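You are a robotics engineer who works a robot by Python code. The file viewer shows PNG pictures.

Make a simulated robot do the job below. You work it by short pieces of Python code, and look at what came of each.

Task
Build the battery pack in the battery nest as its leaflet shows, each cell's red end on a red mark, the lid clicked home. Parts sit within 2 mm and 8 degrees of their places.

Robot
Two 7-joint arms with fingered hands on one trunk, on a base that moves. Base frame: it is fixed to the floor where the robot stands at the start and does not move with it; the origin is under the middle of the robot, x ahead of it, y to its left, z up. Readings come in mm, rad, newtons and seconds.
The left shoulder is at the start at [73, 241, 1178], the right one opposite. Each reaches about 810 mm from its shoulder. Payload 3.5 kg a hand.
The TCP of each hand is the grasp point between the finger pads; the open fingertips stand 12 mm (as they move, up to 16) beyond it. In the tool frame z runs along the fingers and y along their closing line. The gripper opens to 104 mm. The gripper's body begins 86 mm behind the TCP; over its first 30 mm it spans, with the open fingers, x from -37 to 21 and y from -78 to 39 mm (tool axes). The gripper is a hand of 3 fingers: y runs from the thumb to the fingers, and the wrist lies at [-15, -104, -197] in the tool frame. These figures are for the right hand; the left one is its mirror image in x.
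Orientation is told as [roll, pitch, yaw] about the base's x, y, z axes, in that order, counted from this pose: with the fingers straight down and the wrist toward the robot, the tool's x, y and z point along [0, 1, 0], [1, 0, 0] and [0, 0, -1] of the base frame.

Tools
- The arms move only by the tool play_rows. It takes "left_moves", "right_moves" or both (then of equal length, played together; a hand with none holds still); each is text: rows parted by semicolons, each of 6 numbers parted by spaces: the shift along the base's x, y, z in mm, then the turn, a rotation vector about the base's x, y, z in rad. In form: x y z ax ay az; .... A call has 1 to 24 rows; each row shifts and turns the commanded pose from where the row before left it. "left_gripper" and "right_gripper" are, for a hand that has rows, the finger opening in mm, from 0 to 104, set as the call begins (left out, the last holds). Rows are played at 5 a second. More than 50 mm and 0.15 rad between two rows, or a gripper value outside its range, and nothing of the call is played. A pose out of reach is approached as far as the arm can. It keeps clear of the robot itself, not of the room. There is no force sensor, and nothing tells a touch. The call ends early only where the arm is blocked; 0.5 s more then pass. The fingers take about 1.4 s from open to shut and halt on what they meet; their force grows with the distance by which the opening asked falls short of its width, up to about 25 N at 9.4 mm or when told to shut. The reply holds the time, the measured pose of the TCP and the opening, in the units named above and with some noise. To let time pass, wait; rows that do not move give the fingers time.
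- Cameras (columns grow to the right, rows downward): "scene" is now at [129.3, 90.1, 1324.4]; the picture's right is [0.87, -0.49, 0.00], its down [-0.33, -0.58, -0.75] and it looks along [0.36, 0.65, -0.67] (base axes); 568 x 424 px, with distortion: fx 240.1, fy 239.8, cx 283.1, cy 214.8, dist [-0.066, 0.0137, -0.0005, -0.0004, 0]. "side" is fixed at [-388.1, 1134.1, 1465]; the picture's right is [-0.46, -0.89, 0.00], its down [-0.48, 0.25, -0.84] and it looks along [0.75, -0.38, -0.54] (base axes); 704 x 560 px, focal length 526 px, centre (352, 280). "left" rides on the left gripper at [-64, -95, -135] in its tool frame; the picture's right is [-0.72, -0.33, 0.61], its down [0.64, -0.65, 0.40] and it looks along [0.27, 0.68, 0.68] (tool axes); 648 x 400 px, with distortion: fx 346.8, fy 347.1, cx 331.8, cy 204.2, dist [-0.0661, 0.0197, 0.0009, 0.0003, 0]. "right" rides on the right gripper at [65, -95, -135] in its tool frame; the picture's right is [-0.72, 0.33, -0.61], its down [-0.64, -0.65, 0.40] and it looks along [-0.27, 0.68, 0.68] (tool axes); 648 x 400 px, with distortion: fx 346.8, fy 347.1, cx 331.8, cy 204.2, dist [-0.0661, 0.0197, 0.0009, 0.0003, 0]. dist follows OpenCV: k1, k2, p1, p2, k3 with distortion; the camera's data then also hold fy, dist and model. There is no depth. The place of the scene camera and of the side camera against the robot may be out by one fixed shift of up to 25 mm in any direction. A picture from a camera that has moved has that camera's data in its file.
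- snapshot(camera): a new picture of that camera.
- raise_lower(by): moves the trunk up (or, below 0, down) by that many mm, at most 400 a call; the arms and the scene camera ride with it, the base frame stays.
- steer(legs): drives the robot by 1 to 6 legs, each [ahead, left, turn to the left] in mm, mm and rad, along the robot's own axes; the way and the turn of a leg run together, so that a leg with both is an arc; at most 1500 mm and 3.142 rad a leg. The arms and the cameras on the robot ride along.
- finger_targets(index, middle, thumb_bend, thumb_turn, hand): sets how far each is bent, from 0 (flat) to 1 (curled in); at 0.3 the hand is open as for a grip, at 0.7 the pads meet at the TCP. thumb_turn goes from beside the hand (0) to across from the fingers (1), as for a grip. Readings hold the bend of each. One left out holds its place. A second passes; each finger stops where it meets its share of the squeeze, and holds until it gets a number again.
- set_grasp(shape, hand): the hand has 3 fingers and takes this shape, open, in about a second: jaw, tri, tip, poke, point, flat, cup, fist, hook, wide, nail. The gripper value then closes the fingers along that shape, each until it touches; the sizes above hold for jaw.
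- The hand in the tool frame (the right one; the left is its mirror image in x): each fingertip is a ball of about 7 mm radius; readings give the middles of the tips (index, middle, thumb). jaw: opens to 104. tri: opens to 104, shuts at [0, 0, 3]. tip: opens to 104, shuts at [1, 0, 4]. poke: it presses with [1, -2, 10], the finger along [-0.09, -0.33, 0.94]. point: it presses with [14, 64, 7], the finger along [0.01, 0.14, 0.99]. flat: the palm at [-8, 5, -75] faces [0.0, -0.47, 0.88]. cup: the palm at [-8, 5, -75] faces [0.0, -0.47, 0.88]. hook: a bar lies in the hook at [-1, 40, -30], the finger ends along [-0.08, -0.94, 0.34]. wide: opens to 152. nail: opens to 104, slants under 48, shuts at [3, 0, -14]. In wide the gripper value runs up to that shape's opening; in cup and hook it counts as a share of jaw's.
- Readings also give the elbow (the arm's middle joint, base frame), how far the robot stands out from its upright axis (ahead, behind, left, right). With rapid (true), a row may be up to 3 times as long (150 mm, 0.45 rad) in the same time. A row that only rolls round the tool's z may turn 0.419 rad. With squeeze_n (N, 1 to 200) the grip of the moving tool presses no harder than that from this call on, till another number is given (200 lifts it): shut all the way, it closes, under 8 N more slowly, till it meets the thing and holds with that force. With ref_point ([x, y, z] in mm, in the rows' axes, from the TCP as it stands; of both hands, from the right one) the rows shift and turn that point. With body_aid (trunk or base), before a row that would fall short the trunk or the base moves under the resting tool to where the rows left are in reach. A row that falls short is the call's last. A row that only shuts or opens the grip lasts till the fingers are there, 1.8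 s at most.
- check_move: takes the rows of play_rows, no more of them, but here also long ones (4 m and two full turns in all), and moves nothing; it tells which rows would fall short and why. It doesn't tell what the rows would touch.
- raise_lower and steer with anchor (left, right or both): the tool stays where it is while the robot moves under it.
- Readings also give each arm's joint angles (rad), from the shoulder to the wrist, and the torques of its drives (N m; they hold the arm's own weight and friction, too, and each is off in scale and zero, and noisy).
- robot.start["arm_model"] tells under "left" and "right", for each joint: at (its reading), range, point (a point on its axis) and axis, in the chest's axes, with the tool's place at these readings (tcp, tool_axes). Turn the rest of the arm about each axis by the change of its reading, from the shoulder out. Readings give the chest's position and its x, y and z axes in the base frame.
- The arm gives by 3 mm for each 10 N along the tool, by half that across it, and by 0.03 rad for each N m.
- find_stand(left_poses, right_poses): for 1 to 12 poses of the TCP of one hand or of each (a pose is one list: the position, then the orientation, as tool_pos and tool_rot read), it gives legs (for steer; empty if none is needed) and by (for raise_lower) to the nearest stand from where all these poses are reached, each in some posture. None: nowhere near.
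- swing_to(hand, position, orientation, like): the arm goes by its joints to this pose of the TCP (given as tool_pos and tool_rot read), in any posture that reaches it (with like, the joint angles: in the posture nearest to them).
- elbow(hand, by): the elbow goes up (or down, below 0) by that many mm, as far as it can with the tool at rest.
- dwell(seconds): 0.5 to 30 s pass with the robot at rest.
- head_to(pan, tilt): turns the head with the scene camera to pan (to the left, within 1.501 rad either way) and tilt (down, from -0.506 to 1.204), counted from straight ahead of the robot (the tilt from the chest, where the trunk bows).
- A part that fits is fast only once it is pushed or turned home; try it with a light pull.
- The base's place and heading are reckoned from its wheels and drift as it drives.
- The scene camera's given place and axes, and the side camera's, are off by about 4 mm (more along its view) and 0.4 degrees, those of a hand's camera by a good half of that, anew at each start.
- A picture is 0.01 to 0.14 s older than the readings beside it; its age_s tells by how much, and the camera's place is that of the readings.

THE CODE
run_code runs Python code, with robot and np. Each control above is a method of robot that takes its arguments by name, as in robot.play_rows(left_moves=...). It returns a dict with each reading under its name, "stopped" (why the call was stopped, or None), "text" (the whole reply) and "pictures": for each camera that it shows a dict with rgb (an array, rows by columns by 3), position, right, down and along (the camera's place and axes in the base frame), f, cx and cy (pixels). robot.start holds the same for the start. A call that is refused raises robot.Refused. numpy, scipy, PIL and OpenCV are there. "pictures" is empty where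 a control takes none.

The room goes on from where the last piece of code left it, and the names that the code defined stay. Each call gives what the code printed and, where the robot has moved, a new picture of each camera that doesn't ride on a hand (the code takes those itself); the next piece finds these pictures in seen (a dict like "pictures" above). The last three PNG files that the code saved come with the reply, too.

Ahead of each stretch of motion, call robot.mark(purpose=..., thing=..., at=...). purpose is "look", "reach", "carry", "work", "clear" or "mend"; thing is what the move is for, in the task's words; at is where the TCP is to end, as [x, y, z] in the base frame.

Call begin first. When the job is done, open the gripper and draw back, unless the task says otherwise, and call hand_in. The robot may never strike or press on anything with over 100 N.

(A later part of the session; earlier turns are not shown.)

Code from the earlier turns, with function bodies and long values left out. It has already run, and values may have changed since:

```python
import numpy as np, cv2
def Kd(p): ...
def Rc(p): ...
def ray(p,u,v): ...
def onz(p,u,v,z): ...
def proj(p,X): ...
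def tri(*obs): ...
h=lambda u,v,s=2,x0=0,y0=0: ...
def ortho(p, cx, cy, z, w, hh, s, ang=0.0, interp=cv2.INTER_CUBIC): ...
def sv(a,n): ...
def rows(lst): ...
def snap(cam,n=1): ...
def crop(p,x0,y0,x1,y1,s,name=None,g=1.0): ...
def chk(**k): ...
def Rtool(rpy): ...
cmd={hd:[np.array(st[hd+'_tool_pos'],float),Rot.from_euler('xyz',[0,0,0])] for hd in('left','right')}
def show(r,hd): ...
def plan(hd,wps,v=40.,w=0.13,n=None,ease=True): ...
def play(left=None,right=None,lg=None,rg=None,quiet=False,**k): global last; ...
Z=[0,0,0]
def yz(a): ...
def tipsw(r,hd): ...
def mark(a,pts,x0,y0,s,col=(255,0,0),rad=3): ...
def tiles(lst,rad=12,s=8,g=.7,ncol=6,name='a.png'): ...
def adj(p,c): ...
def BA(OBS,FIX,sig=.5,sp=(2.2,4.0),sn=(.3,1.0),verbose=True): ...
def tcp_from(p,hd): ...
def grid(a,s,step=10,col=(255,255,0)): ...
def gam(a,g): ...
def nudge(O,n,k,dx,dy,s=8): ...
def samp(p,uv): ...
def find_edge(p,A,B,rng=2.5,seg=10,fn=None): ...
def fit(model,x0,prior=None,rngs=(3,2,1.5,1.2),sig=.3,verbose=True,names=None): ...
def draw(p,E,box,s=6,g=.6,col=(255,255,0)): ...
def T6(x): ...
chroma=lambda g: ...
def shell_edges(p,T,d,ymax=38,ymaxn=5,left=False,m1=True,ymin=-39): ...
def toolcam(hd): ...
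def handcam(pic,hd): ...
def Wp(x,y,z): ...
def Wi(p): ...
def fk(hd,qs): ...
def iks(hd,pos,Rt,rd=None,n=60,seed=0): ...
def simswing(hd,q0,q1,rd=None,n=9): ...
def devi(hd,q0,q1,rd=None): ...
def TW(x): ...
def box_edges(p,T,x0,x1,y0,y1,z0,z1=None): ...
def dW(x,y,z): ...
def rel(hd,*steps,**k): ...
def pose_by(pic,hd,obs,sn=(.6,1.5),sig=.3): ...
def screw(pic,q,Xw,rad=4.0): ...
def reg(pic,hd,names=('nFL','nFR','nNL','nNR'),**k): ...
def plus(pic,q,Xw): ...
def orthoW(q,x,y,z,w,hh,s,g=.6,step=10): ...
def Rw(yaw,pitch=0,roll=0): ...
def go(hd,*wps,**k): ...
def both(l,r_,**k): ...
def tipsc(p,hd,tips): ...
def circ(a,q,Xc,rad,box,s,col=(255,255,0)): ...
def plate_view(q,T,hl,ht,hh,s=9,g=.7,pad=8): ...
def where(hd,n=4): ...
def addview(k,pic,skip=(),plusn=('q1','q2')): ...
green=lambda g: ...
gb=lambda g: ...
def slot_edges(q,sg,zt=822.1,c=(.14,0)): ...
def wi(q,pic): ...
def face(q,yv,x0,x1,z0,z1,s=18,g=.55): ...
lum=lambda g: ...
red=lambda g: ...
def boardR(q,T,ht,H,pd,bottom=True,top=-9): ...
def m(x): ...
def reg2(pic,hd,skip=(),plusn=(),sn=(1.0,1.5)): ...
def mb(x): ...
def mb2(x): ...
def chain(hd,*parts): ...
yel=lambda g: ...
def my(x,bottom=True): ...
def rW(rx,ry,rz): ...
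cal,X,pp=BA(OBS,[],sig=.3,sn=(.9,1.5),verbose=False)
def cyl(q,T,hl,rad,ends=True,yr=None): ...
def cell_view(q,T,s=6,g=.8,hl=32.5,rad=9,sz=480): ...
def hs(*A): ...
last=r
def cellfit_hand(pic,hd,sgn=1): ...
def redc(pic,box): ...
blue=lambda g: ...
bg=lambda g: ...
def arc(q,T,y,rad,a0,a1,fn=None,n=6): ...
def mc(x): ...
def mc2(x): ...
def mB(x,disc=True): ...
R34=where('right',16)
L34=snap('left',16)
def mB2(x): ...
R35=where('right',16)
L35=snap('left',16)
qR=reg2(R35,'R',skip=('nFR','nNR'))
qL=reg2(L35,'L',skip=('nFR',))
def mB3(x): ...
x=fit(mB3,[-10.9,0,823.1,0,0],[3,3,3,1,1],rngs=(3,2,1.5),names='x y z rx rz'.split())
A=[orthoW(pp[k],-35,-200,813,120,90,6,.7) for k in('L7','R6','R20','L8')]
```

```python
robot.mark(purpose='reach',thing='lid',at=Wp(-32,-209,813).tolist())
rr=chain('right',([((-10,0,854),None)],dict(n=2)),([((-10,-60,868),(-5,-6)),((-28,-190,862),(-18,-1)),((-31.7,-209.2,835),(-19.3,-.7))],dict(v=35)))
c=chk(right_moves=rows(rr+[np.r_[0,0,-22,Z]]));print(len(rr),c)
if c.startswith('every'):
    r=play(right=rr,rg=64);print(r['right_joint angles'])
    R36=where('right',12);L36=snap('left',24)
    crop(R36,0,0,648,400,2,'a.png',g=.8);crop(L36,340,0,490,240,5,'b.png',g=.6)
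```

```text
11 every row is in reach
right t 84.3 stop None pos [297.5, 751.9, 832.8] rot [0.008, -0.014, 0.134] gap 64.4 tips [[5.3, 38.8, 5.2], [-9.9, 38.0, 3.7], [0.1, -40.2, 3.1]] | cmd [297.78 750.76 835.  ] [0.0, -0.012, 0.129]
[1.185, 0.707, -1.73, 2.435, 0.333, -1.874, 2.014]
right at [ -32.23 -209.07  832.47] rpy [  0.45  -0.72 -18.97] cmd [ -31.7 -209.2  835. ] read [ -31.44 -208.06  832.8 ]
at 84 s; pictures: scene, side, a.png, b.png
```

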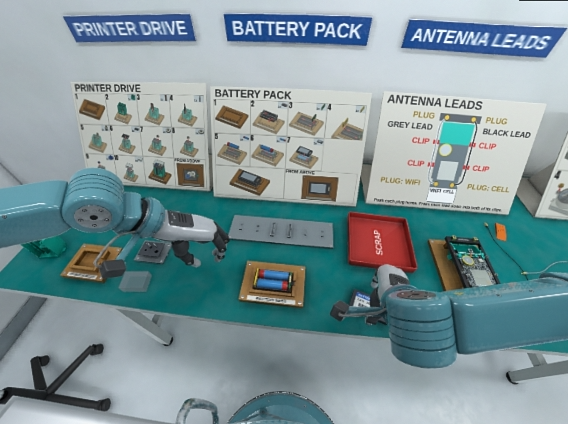

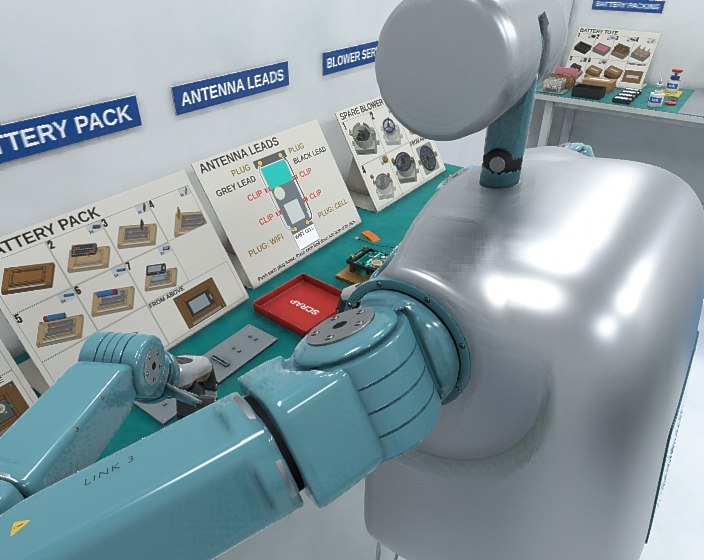

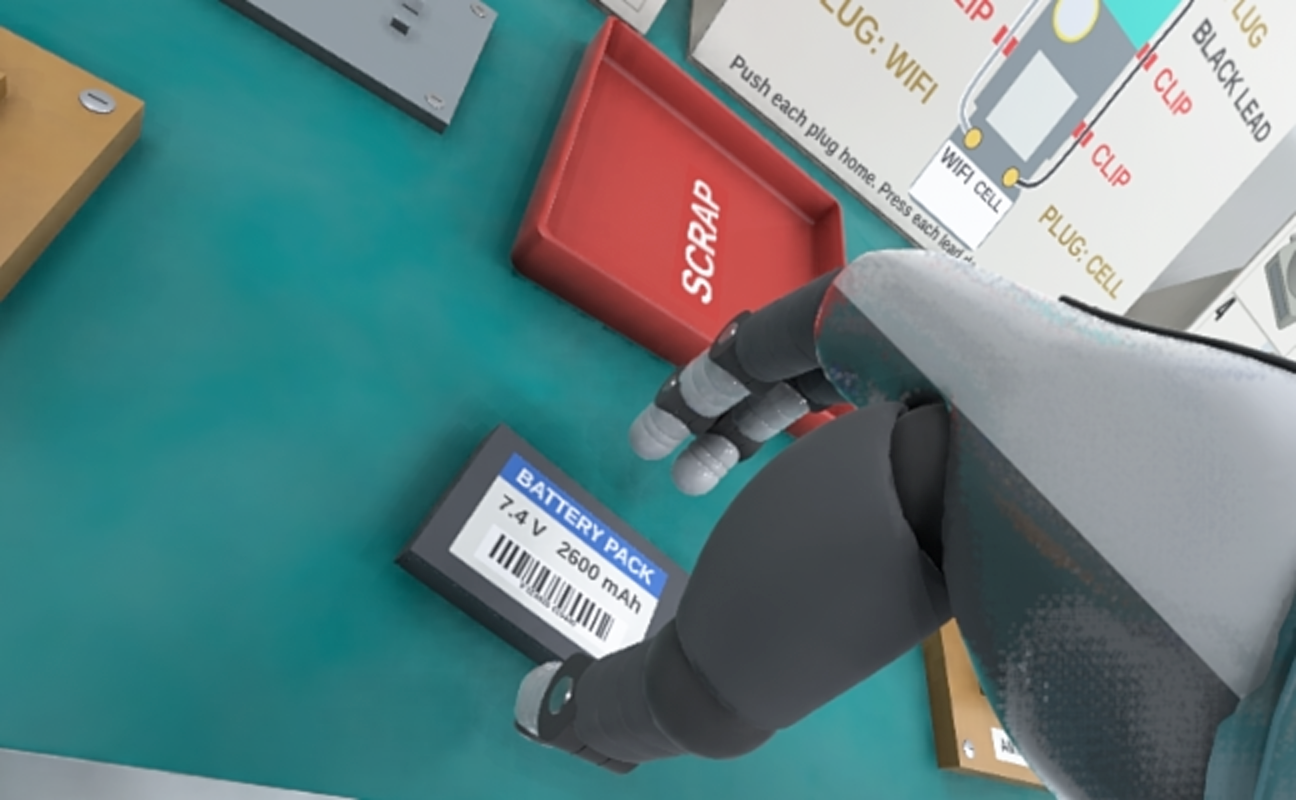

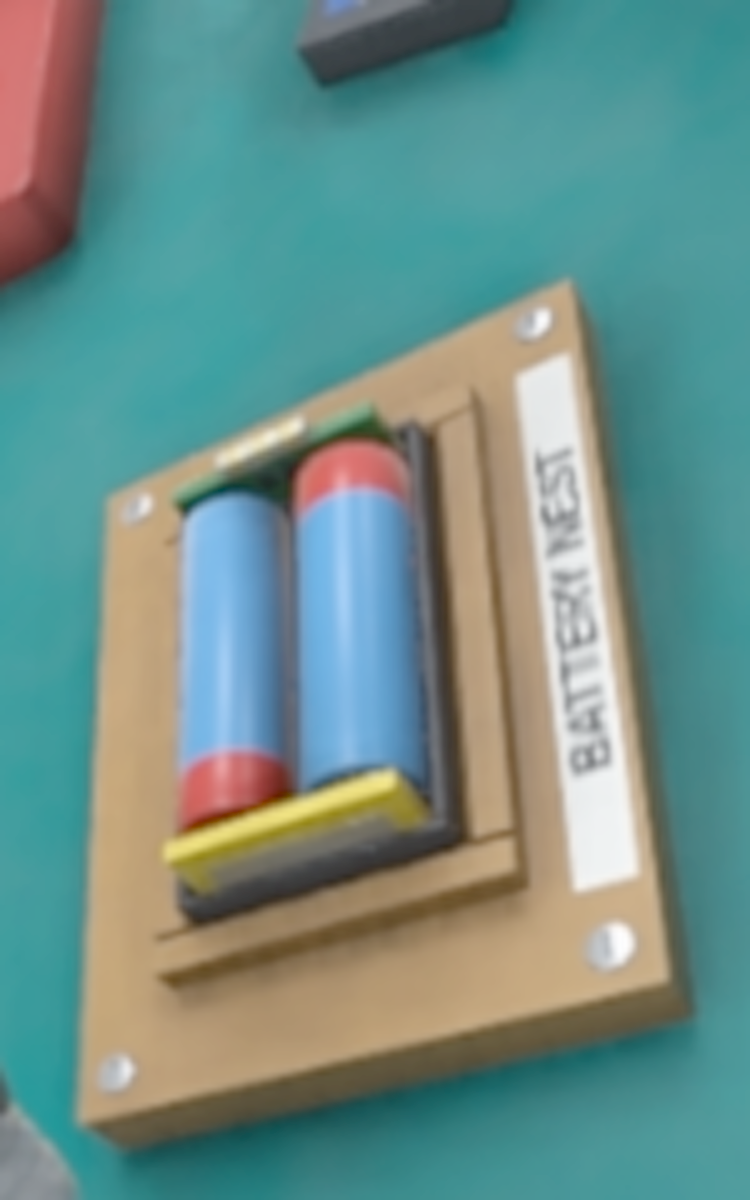

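```python
q36=pose_by(R36,'R',[(X['nFR'],screw(R36,adj(R36,cal['R']),X['nFR'])),(X['tNR'],np.array(h(435,101))),(X['tFR'],np.array(h(479,9)))],sn=(1,1.5),sig=.4)
def lidlabel(q,T,d,yr=-25,left=True,right=False,near=None):
    W,Ln,H,a,b,c,yl,yr_=d;E=[(q,T(b,yl-1,0),T(b,yr,0),bg),(q,T(c,yl-1,0),T(c,yr,0),red),(q,T(a,yl-1,0),T(a,yr if near is None else near,0),lum)]
    if left: E+=[(q,T(a+1,yl,0),T(c-1,yl,0),lum)]
    if right: E+=[(q,T(a+1,yr_,0),T(c-1,yr_,0),lum)]
    return E
def ml(x):
    T=TW([x[0],x[1],x[2],0,0,x[3]]);d=x[4:12];W,Ln,H=d[:3];E=[]
    E+=lidlabel(q36,T,d,near=-15)+[(q36,T(W,Ln-1,0),T(W,-30,0),chroma),(q36,T(-W+1,Ln,0),T(W-1,Ln,0),chroma),(q36,T(-W,Ln-1,0),T(-W,0,0),lum),(q36,T(-W,Ln-1,-H),T(-W,2,-H),chroma),(q36,T(-2,d[7],0),T(d[5]-1,d[7],0),lum)]
    q=pp['L7'];E+=lidlabel(q,T,d,right=True)+[(q,T(W,Ln-1,0),T(W,-Ln+1,0),chroma),(q,T(-W+1,Ln,-H),T(W-1,Ln,-H),chroma),(q,T(-W+5,-Ln,0),T(W-1,-Ln,0),chroma),(q,T(-W,Ln-1,-H),T(-W,-Ln+1,-H),chroma)]
    q=pp['R6'];E+=lidlabel(q,T,d,yr=-5,near=4)+[(q,T(W,Ln-1,0),T(W,-10,0),chroma),(q,T(-W+1,Ln,0),T(W-1,Ln,0),chroma)]
    q=pp['R20'];E+=[(q,T(d[3]+1,d[6],0),T(d[5]-1,d[6],0),lum),(q,T(-W+1,Ln,0),T(W-1,Ln,0),chroma)]
    return E
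x=fit(ml,[-32.6,-208.9,812.7,-19.3,22.5,41,11.5,-17.3,17.3,8.6,33.5,-26.5],[2,2,2,2,.5,.5,1,1,1,1,1,1],rngs=(3,2,1.5),names='x y z yaw W L H a b c yl yr'.split());LD=x[4:12];xl=x.copy()
sv(hs(draw(q36,ml(x),(185,200,355,350),5,g=.7),draw(pp['L7'],ml(x),(400,0,480,90),6,g=.7)),'a.png')
t,Rt=tcp_from(adj(q36,-cal['R']),'right');print(Wi(t))
```

```text
pose fix [ 0.47 -1.12  1.12 -1.54 -0.29  0.65] [ 0.11 -0.48  0.21  0.1  -0.37  0.58]
x=-31.95(0.06) y=-208.47(0.16) z=811.73(0.08) yaw=-19.03(0.06) W=22.38(0.03) L=40.95(0.17) H=11.58(0.11) a=-16.99(0.04) b=17.27(0.05) c=8.23(0.05) yl=33.34(0.17) yr=-26.29(0.23)
res [(19, -0.03), (19, 0.02), (18, 0.04), (8, 0.55), (23, -0.09), (1, 1.12), (16, 0.04), (14, -0.07), (1, -0.06), (7, 0.72), (7, 0.16), (7, 0.03), (4, -0.23), (3, 0.08), (10, 0.26), (7, -0.08), (4, 0.01), (10, 0.11), (9, -0.05), (10, -0.09), (8, -0.13), (7, -0.04), (13, 0.08), (12, 0.21), (8, -0.31), (14, -0.13)]
[ -30.89 -209.55  832.35]
at 84 s; pictures: a.png
```

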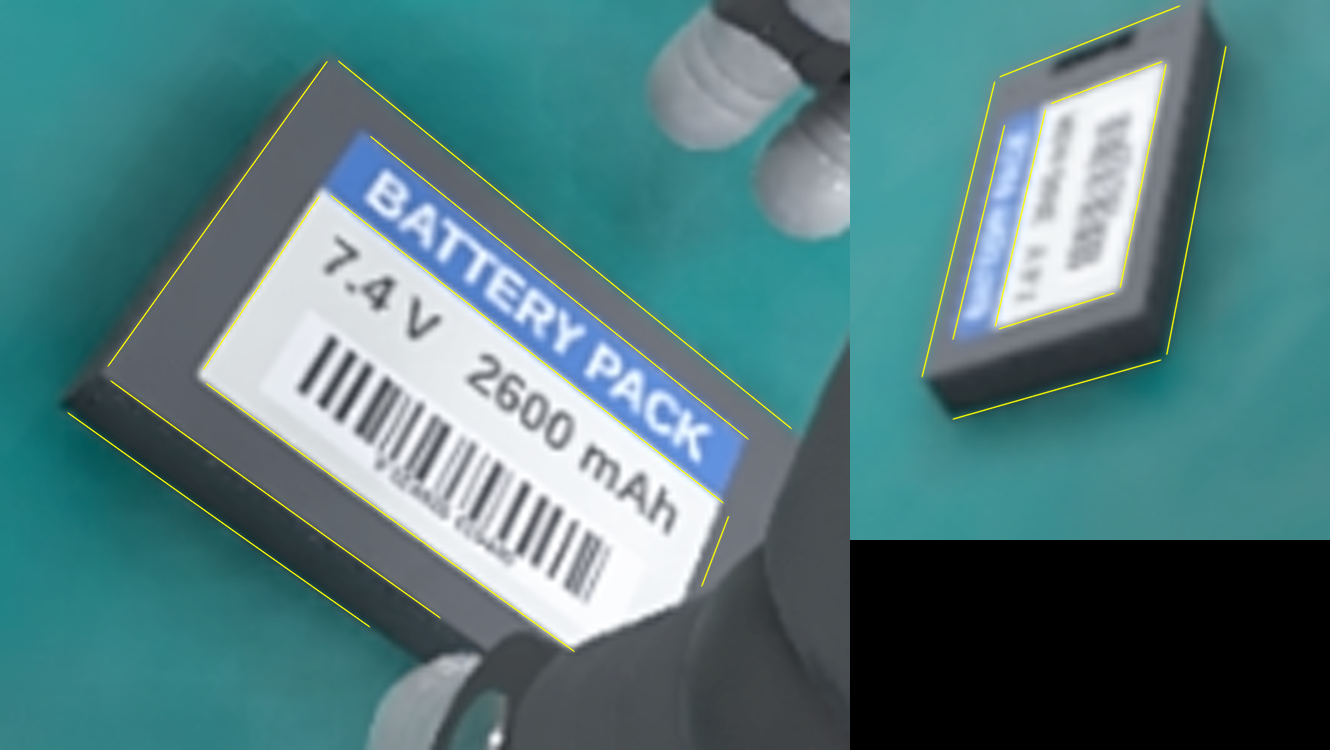

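```python
r=play(right=go('right',((-31.6,-209,813.8),(-19.2,-.7)),v=8),rg=58)
R37=where('right',4)
print(Wi(last['right_tool_pos']))
```

```text
right t 85.7 stop None pos [297.8, 751.5, 812.4] rot [0.006, -0.015, 0.134] gap 59.3 tips [[6.3, 36.5, 5.2], [-10.6, 35.6, 3.5], [-0.6, -36.7, 2.6]] | cmd [297.78 750.99 813.8 ] [0.0, -0.012, 0.131]
right at [ -31.1  -207.98  812.53] rpy [  0.4   -0.84 -19.05] cmd [ -31.6 -209.   813.8] read [ -31.35 -208.55  812.4 ]
[ -31.35 -208.55  812.4 ]
at 86 s; pictures: scene, side
```

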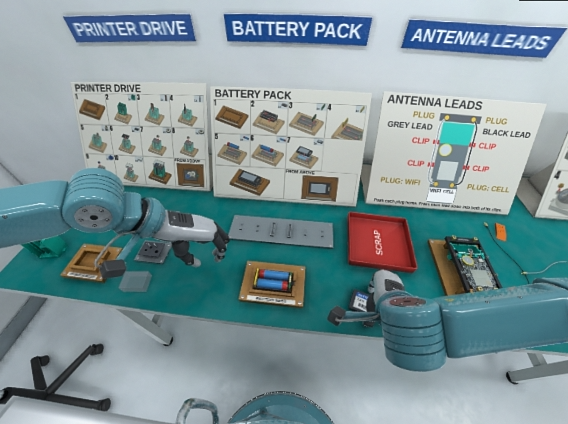

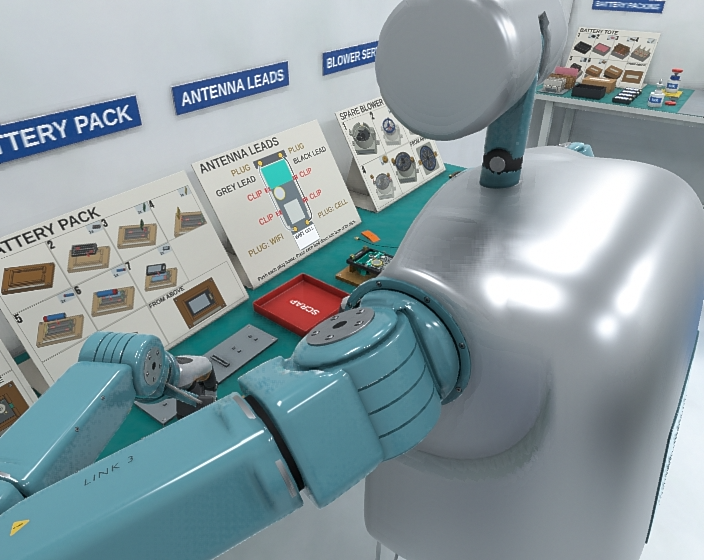

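```python
r=play(right=[np.zeros(6)],rg=0,squeeze_n=12)
robot.mark(purpose='carry',thing='lid',at=Wp(1,0,835).tolist())
rr=chain('right',([((-31.6,-209,828),None)],dict(n=2)),([((-25,-170,862),(-15,-.7)),((-2,-25,866),(0,-.7)),((1.3,0,853),(0,-.7))],dict(v=32)))
c=chk(right_moves=rows(rr+[np.r_[0,0,-25,Z]]));print(len(rr),c)
if 36<r['right_finger_gap']<47 and c.startswith('every'):
    r=play(right=rr)
    R38=where('right',16);L38=snap('left',24)
    crop(R38,130,140,410,400,4,'a.png',g=.7);crop(L38,320,20,490,240,5,'b.png',g=.6)
```

```text
right t 87.0 stop None pos [297.8, 751.4, 812.4] rot [0.006, -0.014, 0.134] gap 39.5 tips [[5.6, 24.0, 4.4], [-10.7, 23.5, 4.4], [0.5, -32.5, 3.3]] | cmd [297.78 750.99 813.8 ] [0.0, -0.012, 0.131]
12 every row is in reach
right t 89.8 stop None pos [232.3, 952.8, 851.0] rot [0.001, -0.008, 0.469] gap 38.1 tips [[5.6, 24.0, 4.4], [-11.7, 23.5, 4.2], [0.4, -29.8, 3.9]] | cmd [233.26 952.48 853.  ] [0.0, -0.012, 0.466]
right at [  0.82   0.82 851.67] rpy [ 0.06 -0.58  0.21] cmd [  1.3   0.  853. ] read [  0.58   0.71 851.  ]
at 90 s; pictures: scene, side, a.png, b.png
```

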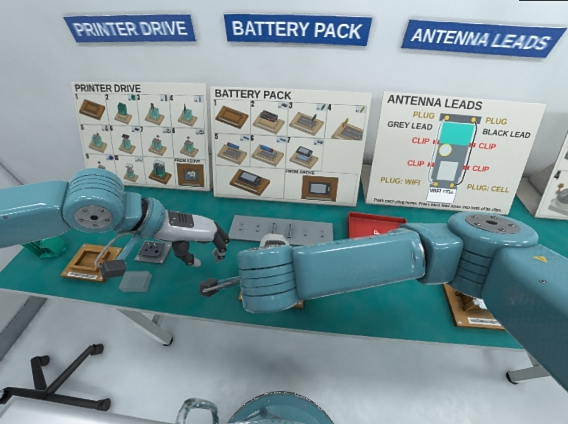

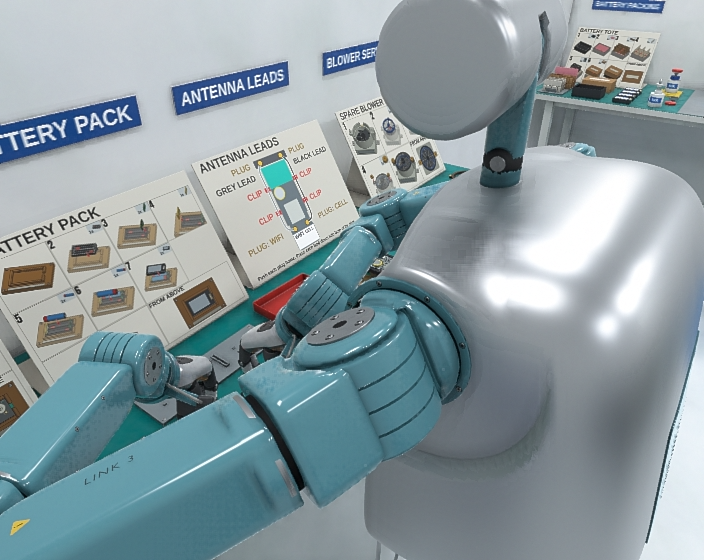

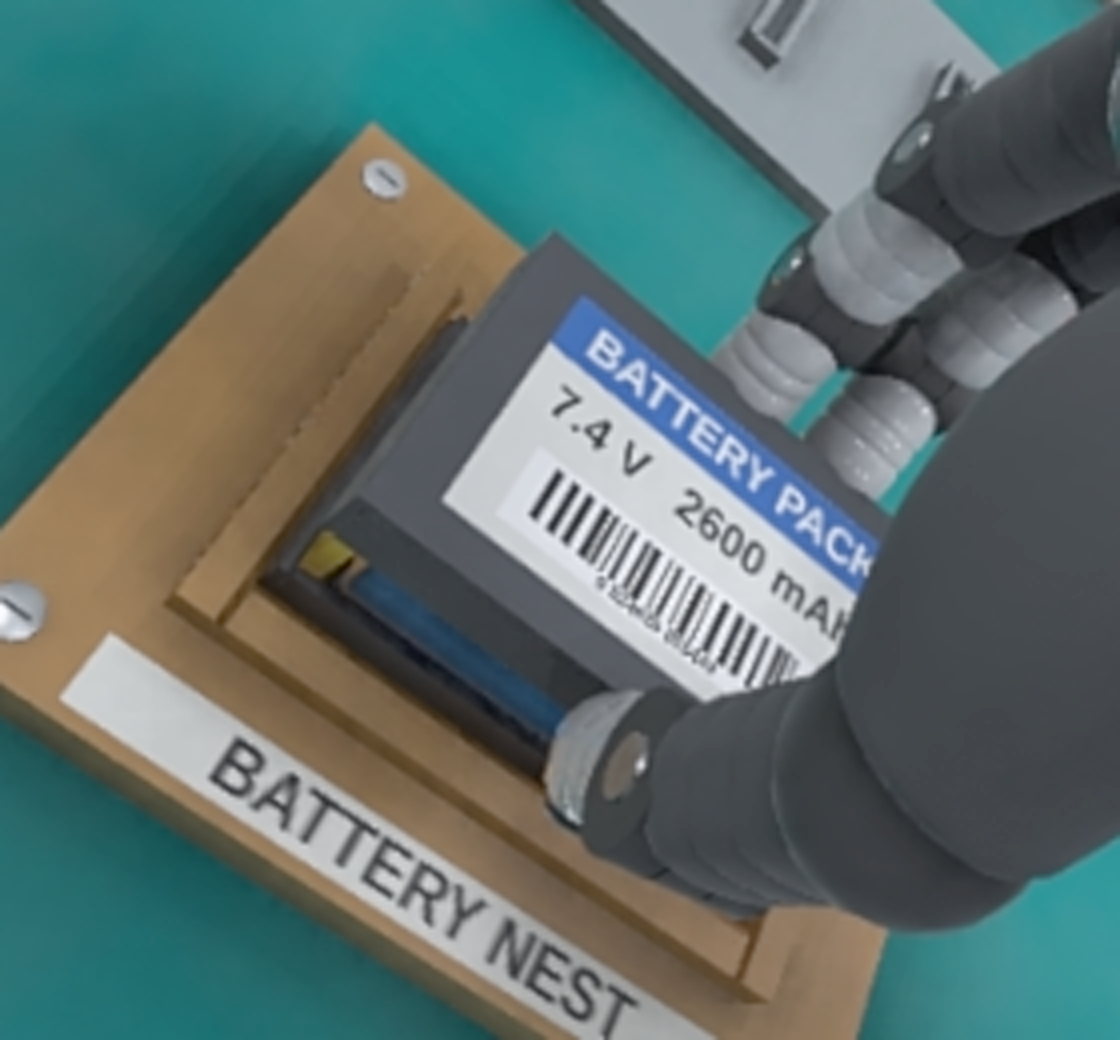

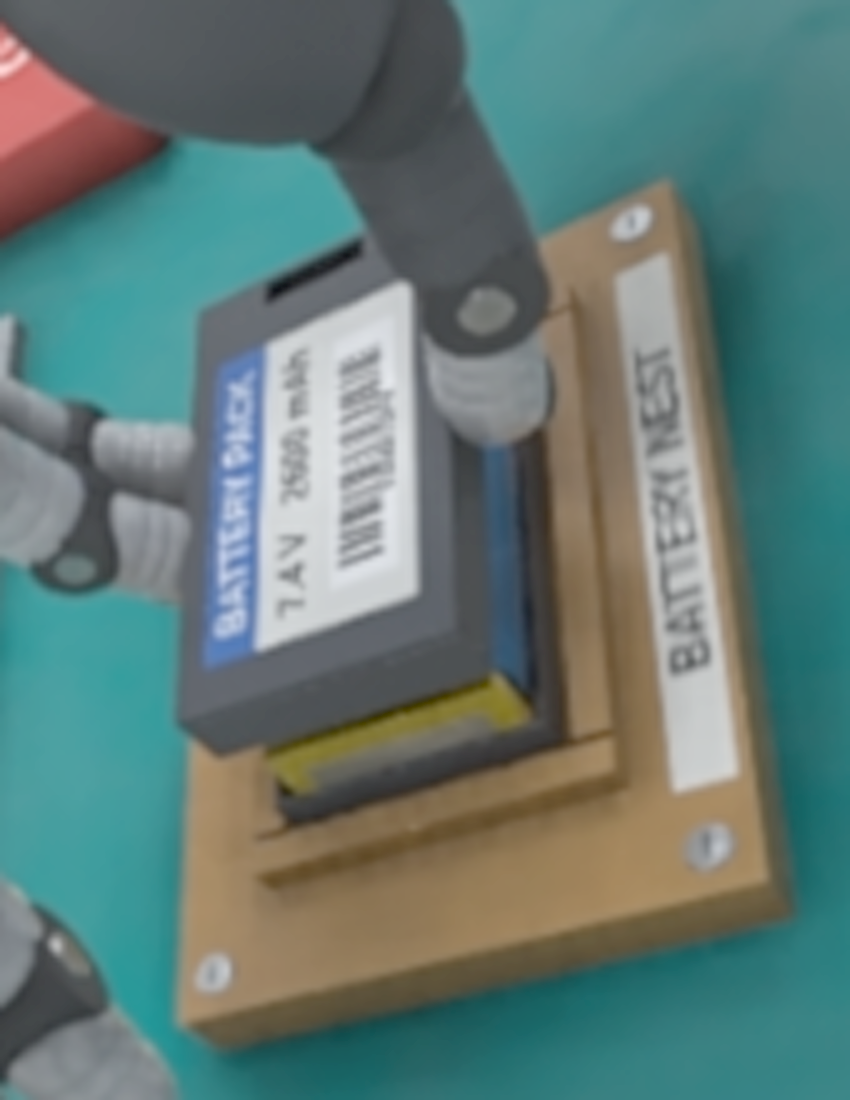

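```python
def regR(pic):
    q=adj(pic,cal['R']);obs=[]
    big=dict(pic);big['rgb']=np.pad(pic['rgb'],((20,20),(20,20),(0,0)),mode='edge');qb=dict(q);qb['cx']+=20;qb['cy']+=20
    for n in('nFL','nNL'):
        uv=screw(big,qb,X[n])
        if uv is not None: obs.append((X[n],uv-20))
    print(len(obs),end=' ');return pose_by(pic,'R',obs,sn=(1,1.5),sig=.15)
qR=regR(R38);qL=reg2(L38,'L',skip=('nFR',))
def mlid(x):
    T=TW(x[:6]);d=np.r_[LD,x[6:]];d=LD.copy();W,Ln,H=d[:3]
    if len(x)>6: d[6]=x[6];d[7]=x[7]
    E=lidlabel(qR,T,d,yr=-14,near=-3)+[(qR,T(W,Ln-1,0),T(W,18,0),chroma)]
    E+=lidlabel(qL,T,d,right=True,near=-15)+[(qL,T(W,Ln-1,0),T(W,18,0),chroma),(qL,T(W,-15,0),T(W,-Ln+1,0),chroma),(qL,T(0,-Ln,0),T(W-1,-Ln,0),chroma),(qL,T(-14,Ln,-H),T(14,Ln,-H),yel)]
    return E
x=fit(mlid,[-2,0.7,850,0,0,0,33.3,-26.3],[3,3,3,4,4,4,.5,.5],rngs=(6,4,2,1.5),names='x y z rx ry rz yl yr'.split())
T=TW(x[:6]);print('bottom centre',Wi(T(0,0,-11.6)))
Ts=TW([.1,.05,0,0,0,0])
sv(hs(draw(qR,mlid(x)+box_edges(qR,Ts,-22.5,22.5,-41,41,822.5),(185,185,355,345),5,g=.6),draw(qL,mlid(x)+box_edges(qL,Ts,-22.5,22.5,-41,41,822.5),(350,55,445,195),6,g=.6)),'a.png')
```

```text
2 pose fix [ 0.54 -0.64  0.36 -0.5   0.81  0.95] [ 0.07  0.06 -0.05 -0.05]
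['nFL', 'nNL', 'nNR'] pose fix [ 0.78 -0.55  0.09  0.07  0.83  0.8 ] [-0.02  0.03 -0.04 -0.06  0.08  0.03]
x=-1.79(0.11) y=3.01(0.18) z=852.10(0.17) rx=-1.85(0.14) ry=-0.61(0.16) rz=-1.38(0.13) yl=31.61(0.15) yr=-26.44(0.20)
res [(16, -0.02), (17, 0.0), (14, -0.09), (8, 0.01), (8, -0.15), (11, 0.42), (11, 0.16), (10, 0.09), (6, -0.04), (5, -0.01), (4, 0.01), (4, -0.4), (4, -0.05), (7, 0.05)]
bottom centre [ -1.67   2.64 840.51]
at 90 s; pictures: a.png
```

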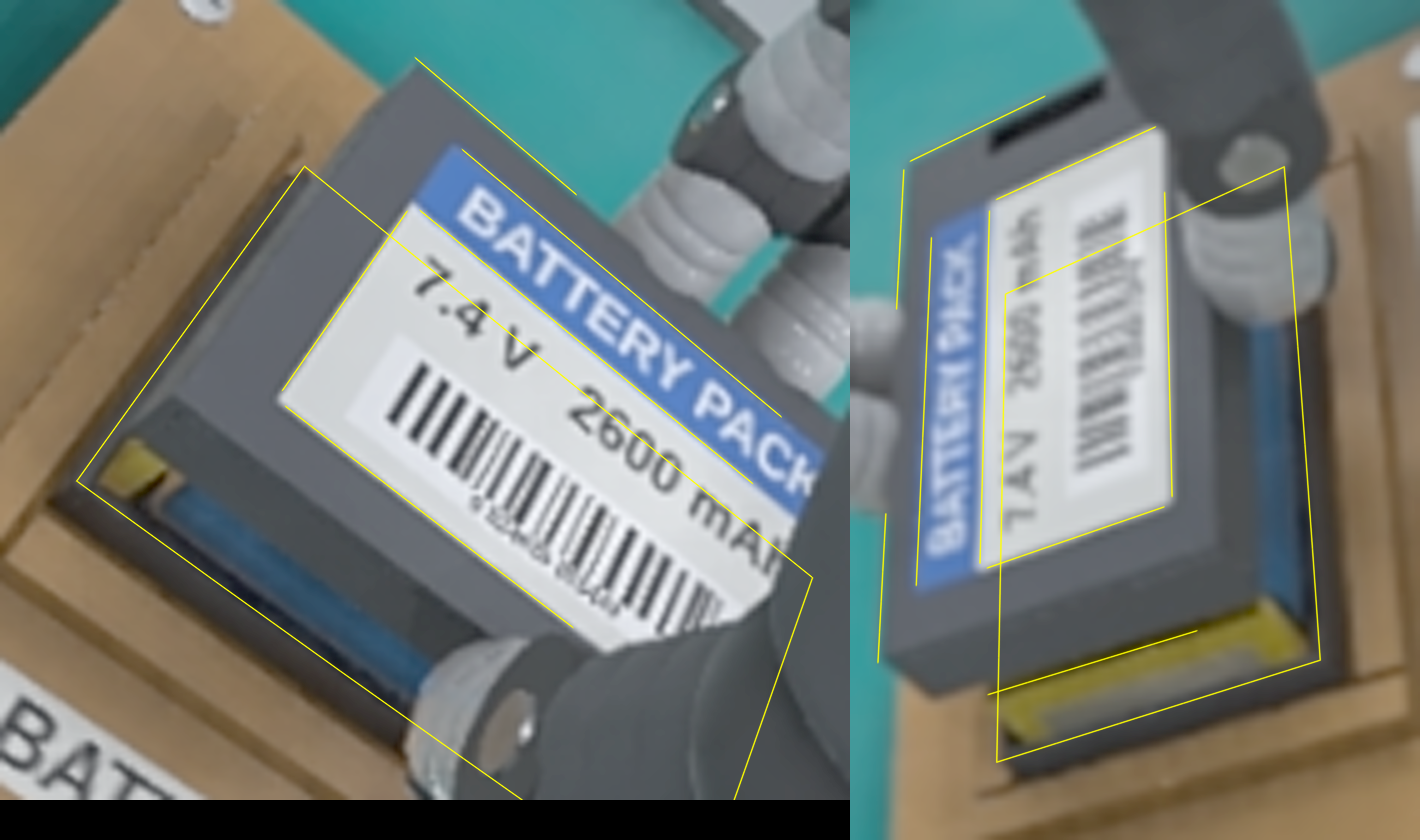

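```python
def planeview(q,T,x0,x1,y0,y1,z=0,s=12,g=.6):
    xs=np.arange(x1,x0,-1/s);ys=np.arange(y1,y0,-1/s);yy,xx=np.meshgrid(ys,xs)
    o=T(0,0,z);ex=T(1,0,z)-o;ey=T(0,1,z)-o;Pw=o+xx[...,None]*ex+yy[...,None]*ey
    c=(Pw.reshape(-1,3)-q['position'])@Rc(q);K,d=Kd(q);x=c[:,0]/c[:,2];y=c[:,1]/c[:,2];r2=x*x+y*y;k=1+d[0]*r2+d[1]*r2*r2
    u=K[0,0]*(x*k+2*d[2]*x*y+d[3]*(r2+2*x*x))+K[0,2];v=K[1,1]*(y*k+d[2]*(r2+2*y*y)+2*d[3]*x*y)+K[1,2]
    a=np.ascontiguousarray(gam(cv2.remap(q['rgb'],u.reshape(xx.shape).astype('f4'),v.reshape(xx.shape).astype('f4'),cv2.INTER_CUBIC),g))
    for yv in(-41,41):
        for xv in np.arange(-22.5,23,4.5): cv2.circle(a,(int((y1-yv)*s),int((x1-xv)*s)),1,(255,255,0),-1)
    for xv in(-22.5,22.5):
        for yv in np.arange(-41,42,4.1): cv2.circle(a,(int((y1-yv)*s),int((x1-xv)*s)),1,(255,255,0),-1)
    return a
xh=x.copy();T=TW(x[:6]);T0_=TW([xl[0],xl[1],xl[2],0,0,xl[3]])
sv(np.vstack([planeview(qR,T,-28,28,-48,52),planeview(qL,T,-28,28,-48,52)]),'a.png')
sv(np.hstack([planeview(q,T0_,-28,28,15,50) for q in(q36,pp['R6'],pp['R20'])]),'b.png')
```

```text
at 90 s; pictures: a.png, b.png
```

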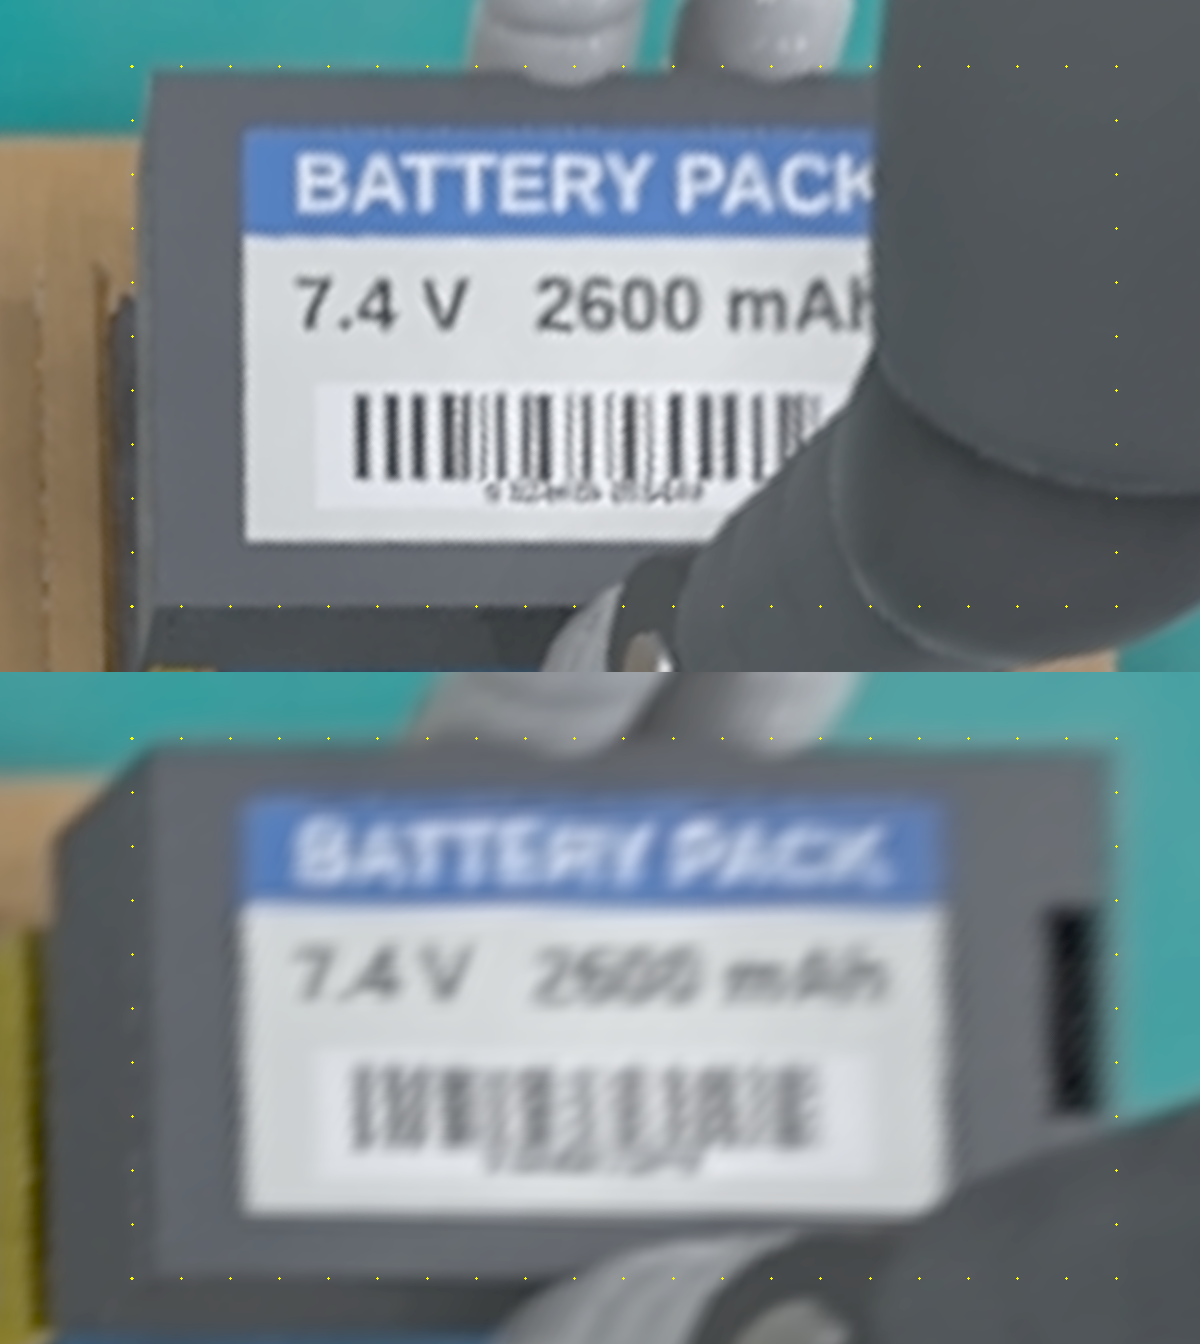

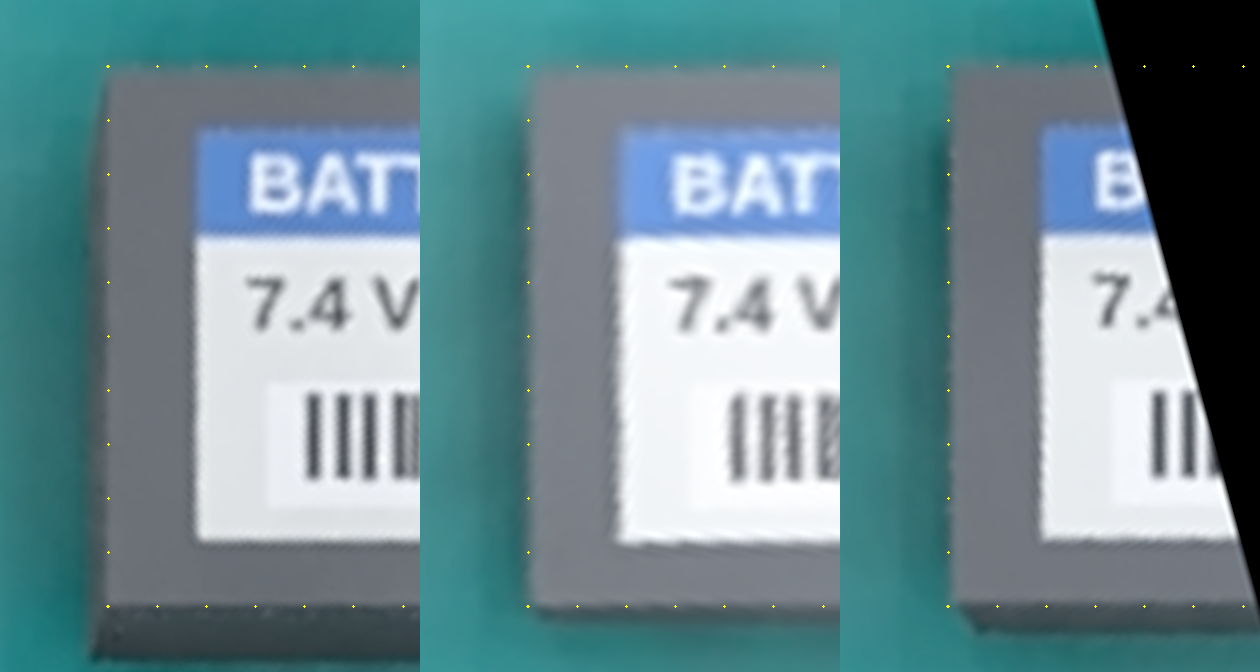

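```python
LD[0]=22.3;LD[1]=40.1;LD[3:6]+=.1;LD[6]=32.48;LD[7]=-25.57
r=play(right=plan('right',[(cmd['right'][0]+dW(2,-2.1,-3),rW(1.85,.6,1.38)),(cmd['right'][0]+dW(2,-2.1,-5.5),Z)],n=3))
R39=where('right',16);L39=snap('left',24)
qR=regR(R39);qL=reg2(L39,'L',skip=('nFR',))
def mlid(x):
    T=TW(x[:6]);d=LD;W,Ln,H=d[:3]
    return lidlabel(qR,T,d,yr=-14,near=-3)+lidlabel(qL,T,d,right=True,near=-15)
x=fit(mlid,[.1,0,846.5,0,0,0],[3,3,3,4,4,4],rngs=(4,2,1.5),names='x y z rx ry rz'.split())
T=TW(x[:6]);print('bottom centre',Wi(T(0,0,-11.6)))
def lidshow():
    sv(hs(draw(qR,box_edges(qR,T,-22.3,22.3,-40.1,40.1,-11.6,0)+box_edges(qR,Ts,-22.5,22.5,-41,41,822.5),(185,185,355,345),5,g=.5),draw(qL,box_edges(qL,T,-22.3,22.3,-40.1,40.1,-11.6,0)+box_edges(qL,Ts,-22.5,22.5,-41,41,822.5),(350,55,445,195),6,g=.5)),'a.png')
    sv(hs(crop(qR,185,185,355,345,5,g=.5),crop(qL,350,55,445,195,6,g=.5)),'b.png')
lidshow()
```

```text
right t 90.8 stop None pos [235.4, 951.6, 847.2] rot [0.038, -0.007, 0.492] gap 38.1 tips [[5.6, 24.0, 4.4], [-11.7, 23.5, 4.2], [0.4, -29.8, 3.9]] | cmd [235.99 951.51 847.5 ] [0.032, -0.002, 0.49]
right at [  2.81  -2.22 846.32] rpy [ 2.24 -0.35  1.37] cmd [  3.3  -2.1 847.5] read [  2.81  -1.75 847.2 ]
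2 pose fix [ 0.74 -0.75  0.51 -0.14  0.67  0.6 ] [ 0.04  0.03 -0.02 -0.03]
['nFL', 'nNL', 'nNR'] pose fix [ 0.83 -0.88  0.35 -1.02  1.03  2.52] [-0.16  0.09 -0.03 -0.22  0.22  0.16]
x=0.36(0.09) y=-0.90(0.07) z=846.81(0.12) rx=0.38(0.19) ry=-0.57(0.16) rz=-0.85(0.15)
res [(16, -0.01), (17, 0.05), (14, 0.04), (8, -0.01), (11, 0.1), (11, -0.21), (9, -0.12), (6, 0.06), (5, -0.03)]
bottom centre [  0.47  -0.83 835.21]
at 91 s; pictures: scene, side, a.png, b.png
```

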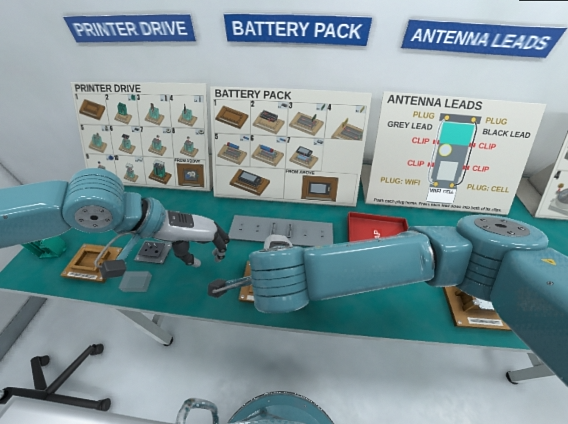

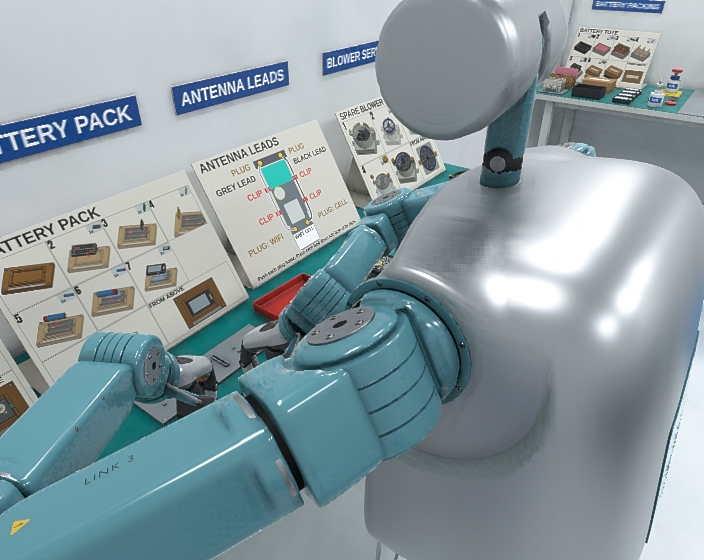

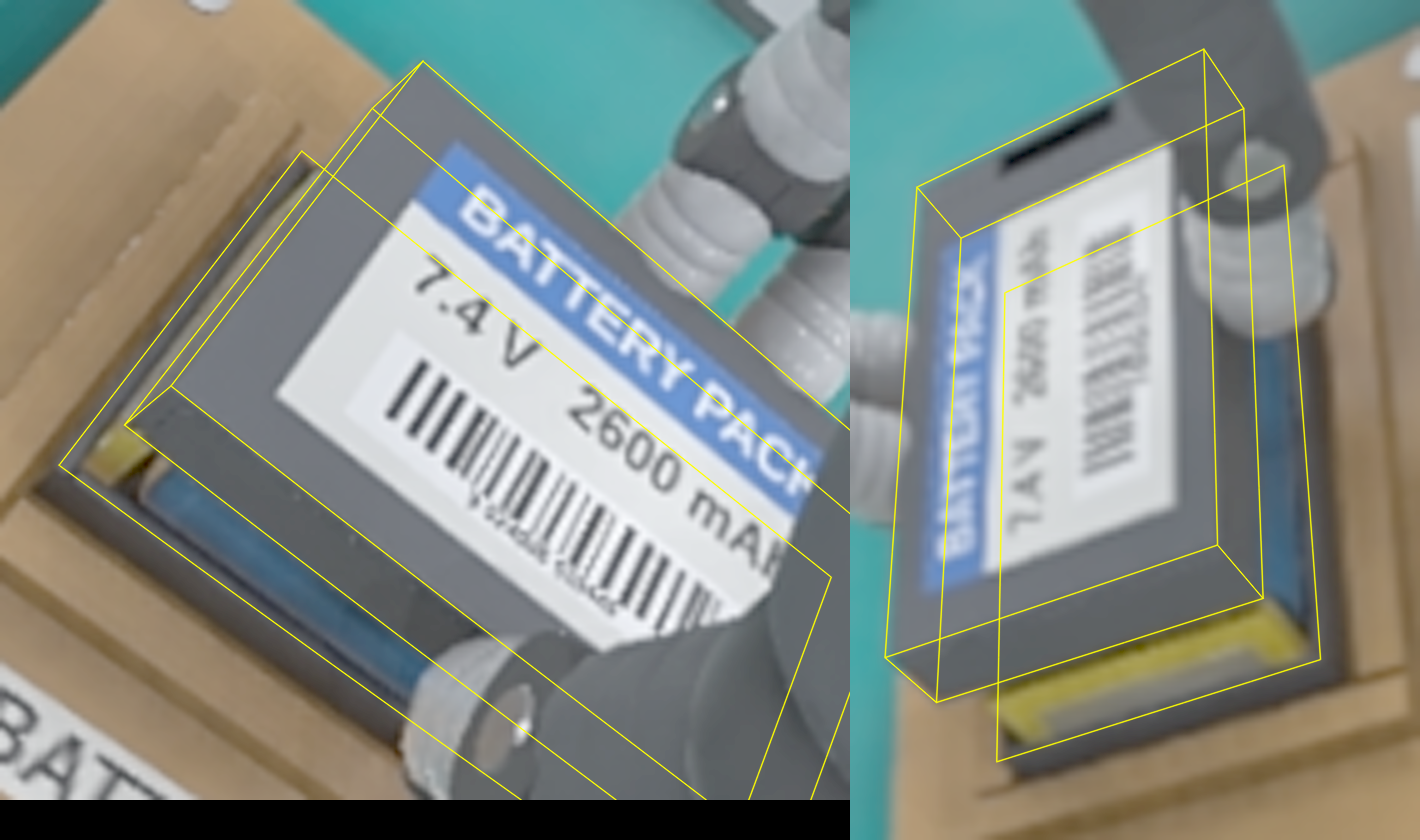

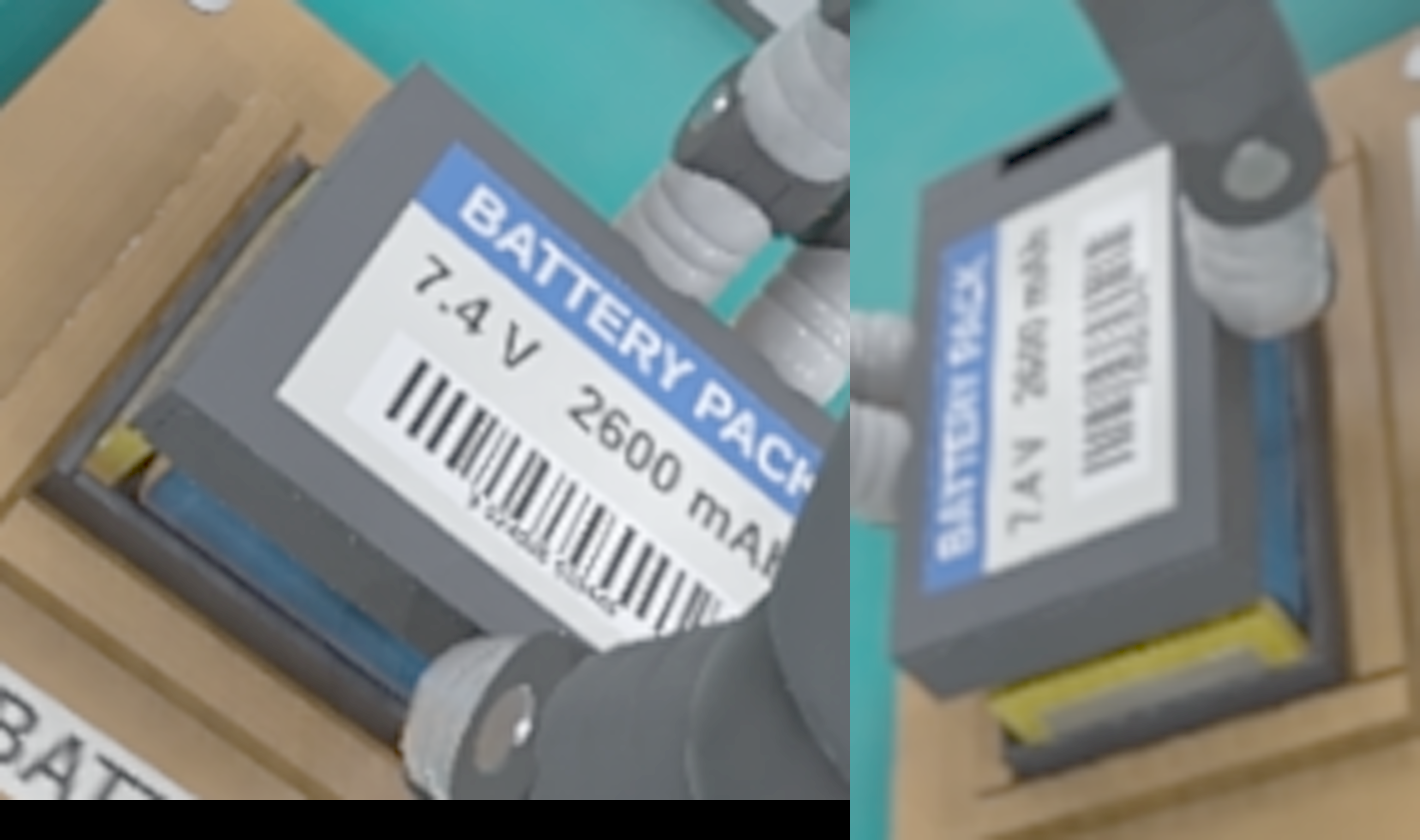

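```python
r=play(right=[np.r_[dW(-.35,1.15,-1),rW(-.2,.4,.6)]]+[np.r_[dW(0,0,-d),Z] for d in(1.5,1.5,1.8,1.8)])
R40=where('right',16);L40=snap('left',24)
qR=regR(R40);qL=reg2(L40,'L',skip=('nFR',))
x=fit(mlid,[.1,.3,839.2,0,0,0],[3,3,3,4,4,4],rngs=(4,2,1.5),names='x y z rx ry rz'.split())
T=TW(x[:6]);print('bottom centre',Wi(T(0,0,-11.6)));lidshow()
```

```text
right t 92.1 stop None pos [235.3, 953.7, 840.0] rot [0.04, 0.001, 0.499] gap 37.7 tips [[5.6, 24.0, 4.4], [-10.3, 24.2, 3.9], [0.0, -29.7, 3.1]] | cmd [235.16 952.38 839.9 ] [0.029, 0.005, 0.5]
right at [  4.02   0.46 838.65] rpy [2.2  0.14 1.88] cmd [  2.95  -0.95 839.9 ] read [  3.67   0.17 840.  ]
2 pose fix [ 0.63  0.39 -0.34 -0.43  0.49  0.34] [ 0.04  0.02 -0.03 -0.01]
['nFL', 'nNL', 'nNR'] pose fix [ 0.72 -0.78  0.09 -0.72  1.12  2.29] [-0.13  0.1  -0.05 -0.2   0.22  0.13]
x=0.30(0.09) y=0.99(0.07) z=839.03(0.14) rx=1.79(0.19) ry=0.19(0.16) rz=0.73(0.16)
res [(16, -0.03), (17, 0.05), (14, 0.06), (8, -0.02), (10, 0.11), (10, -0.15), (9, -0.25), (6, 0.08), (5, -0.02)]
bottom centre [  0.25   1.35 827.44]
at 92 s; pictures: scene, side, a.png, b.png
```

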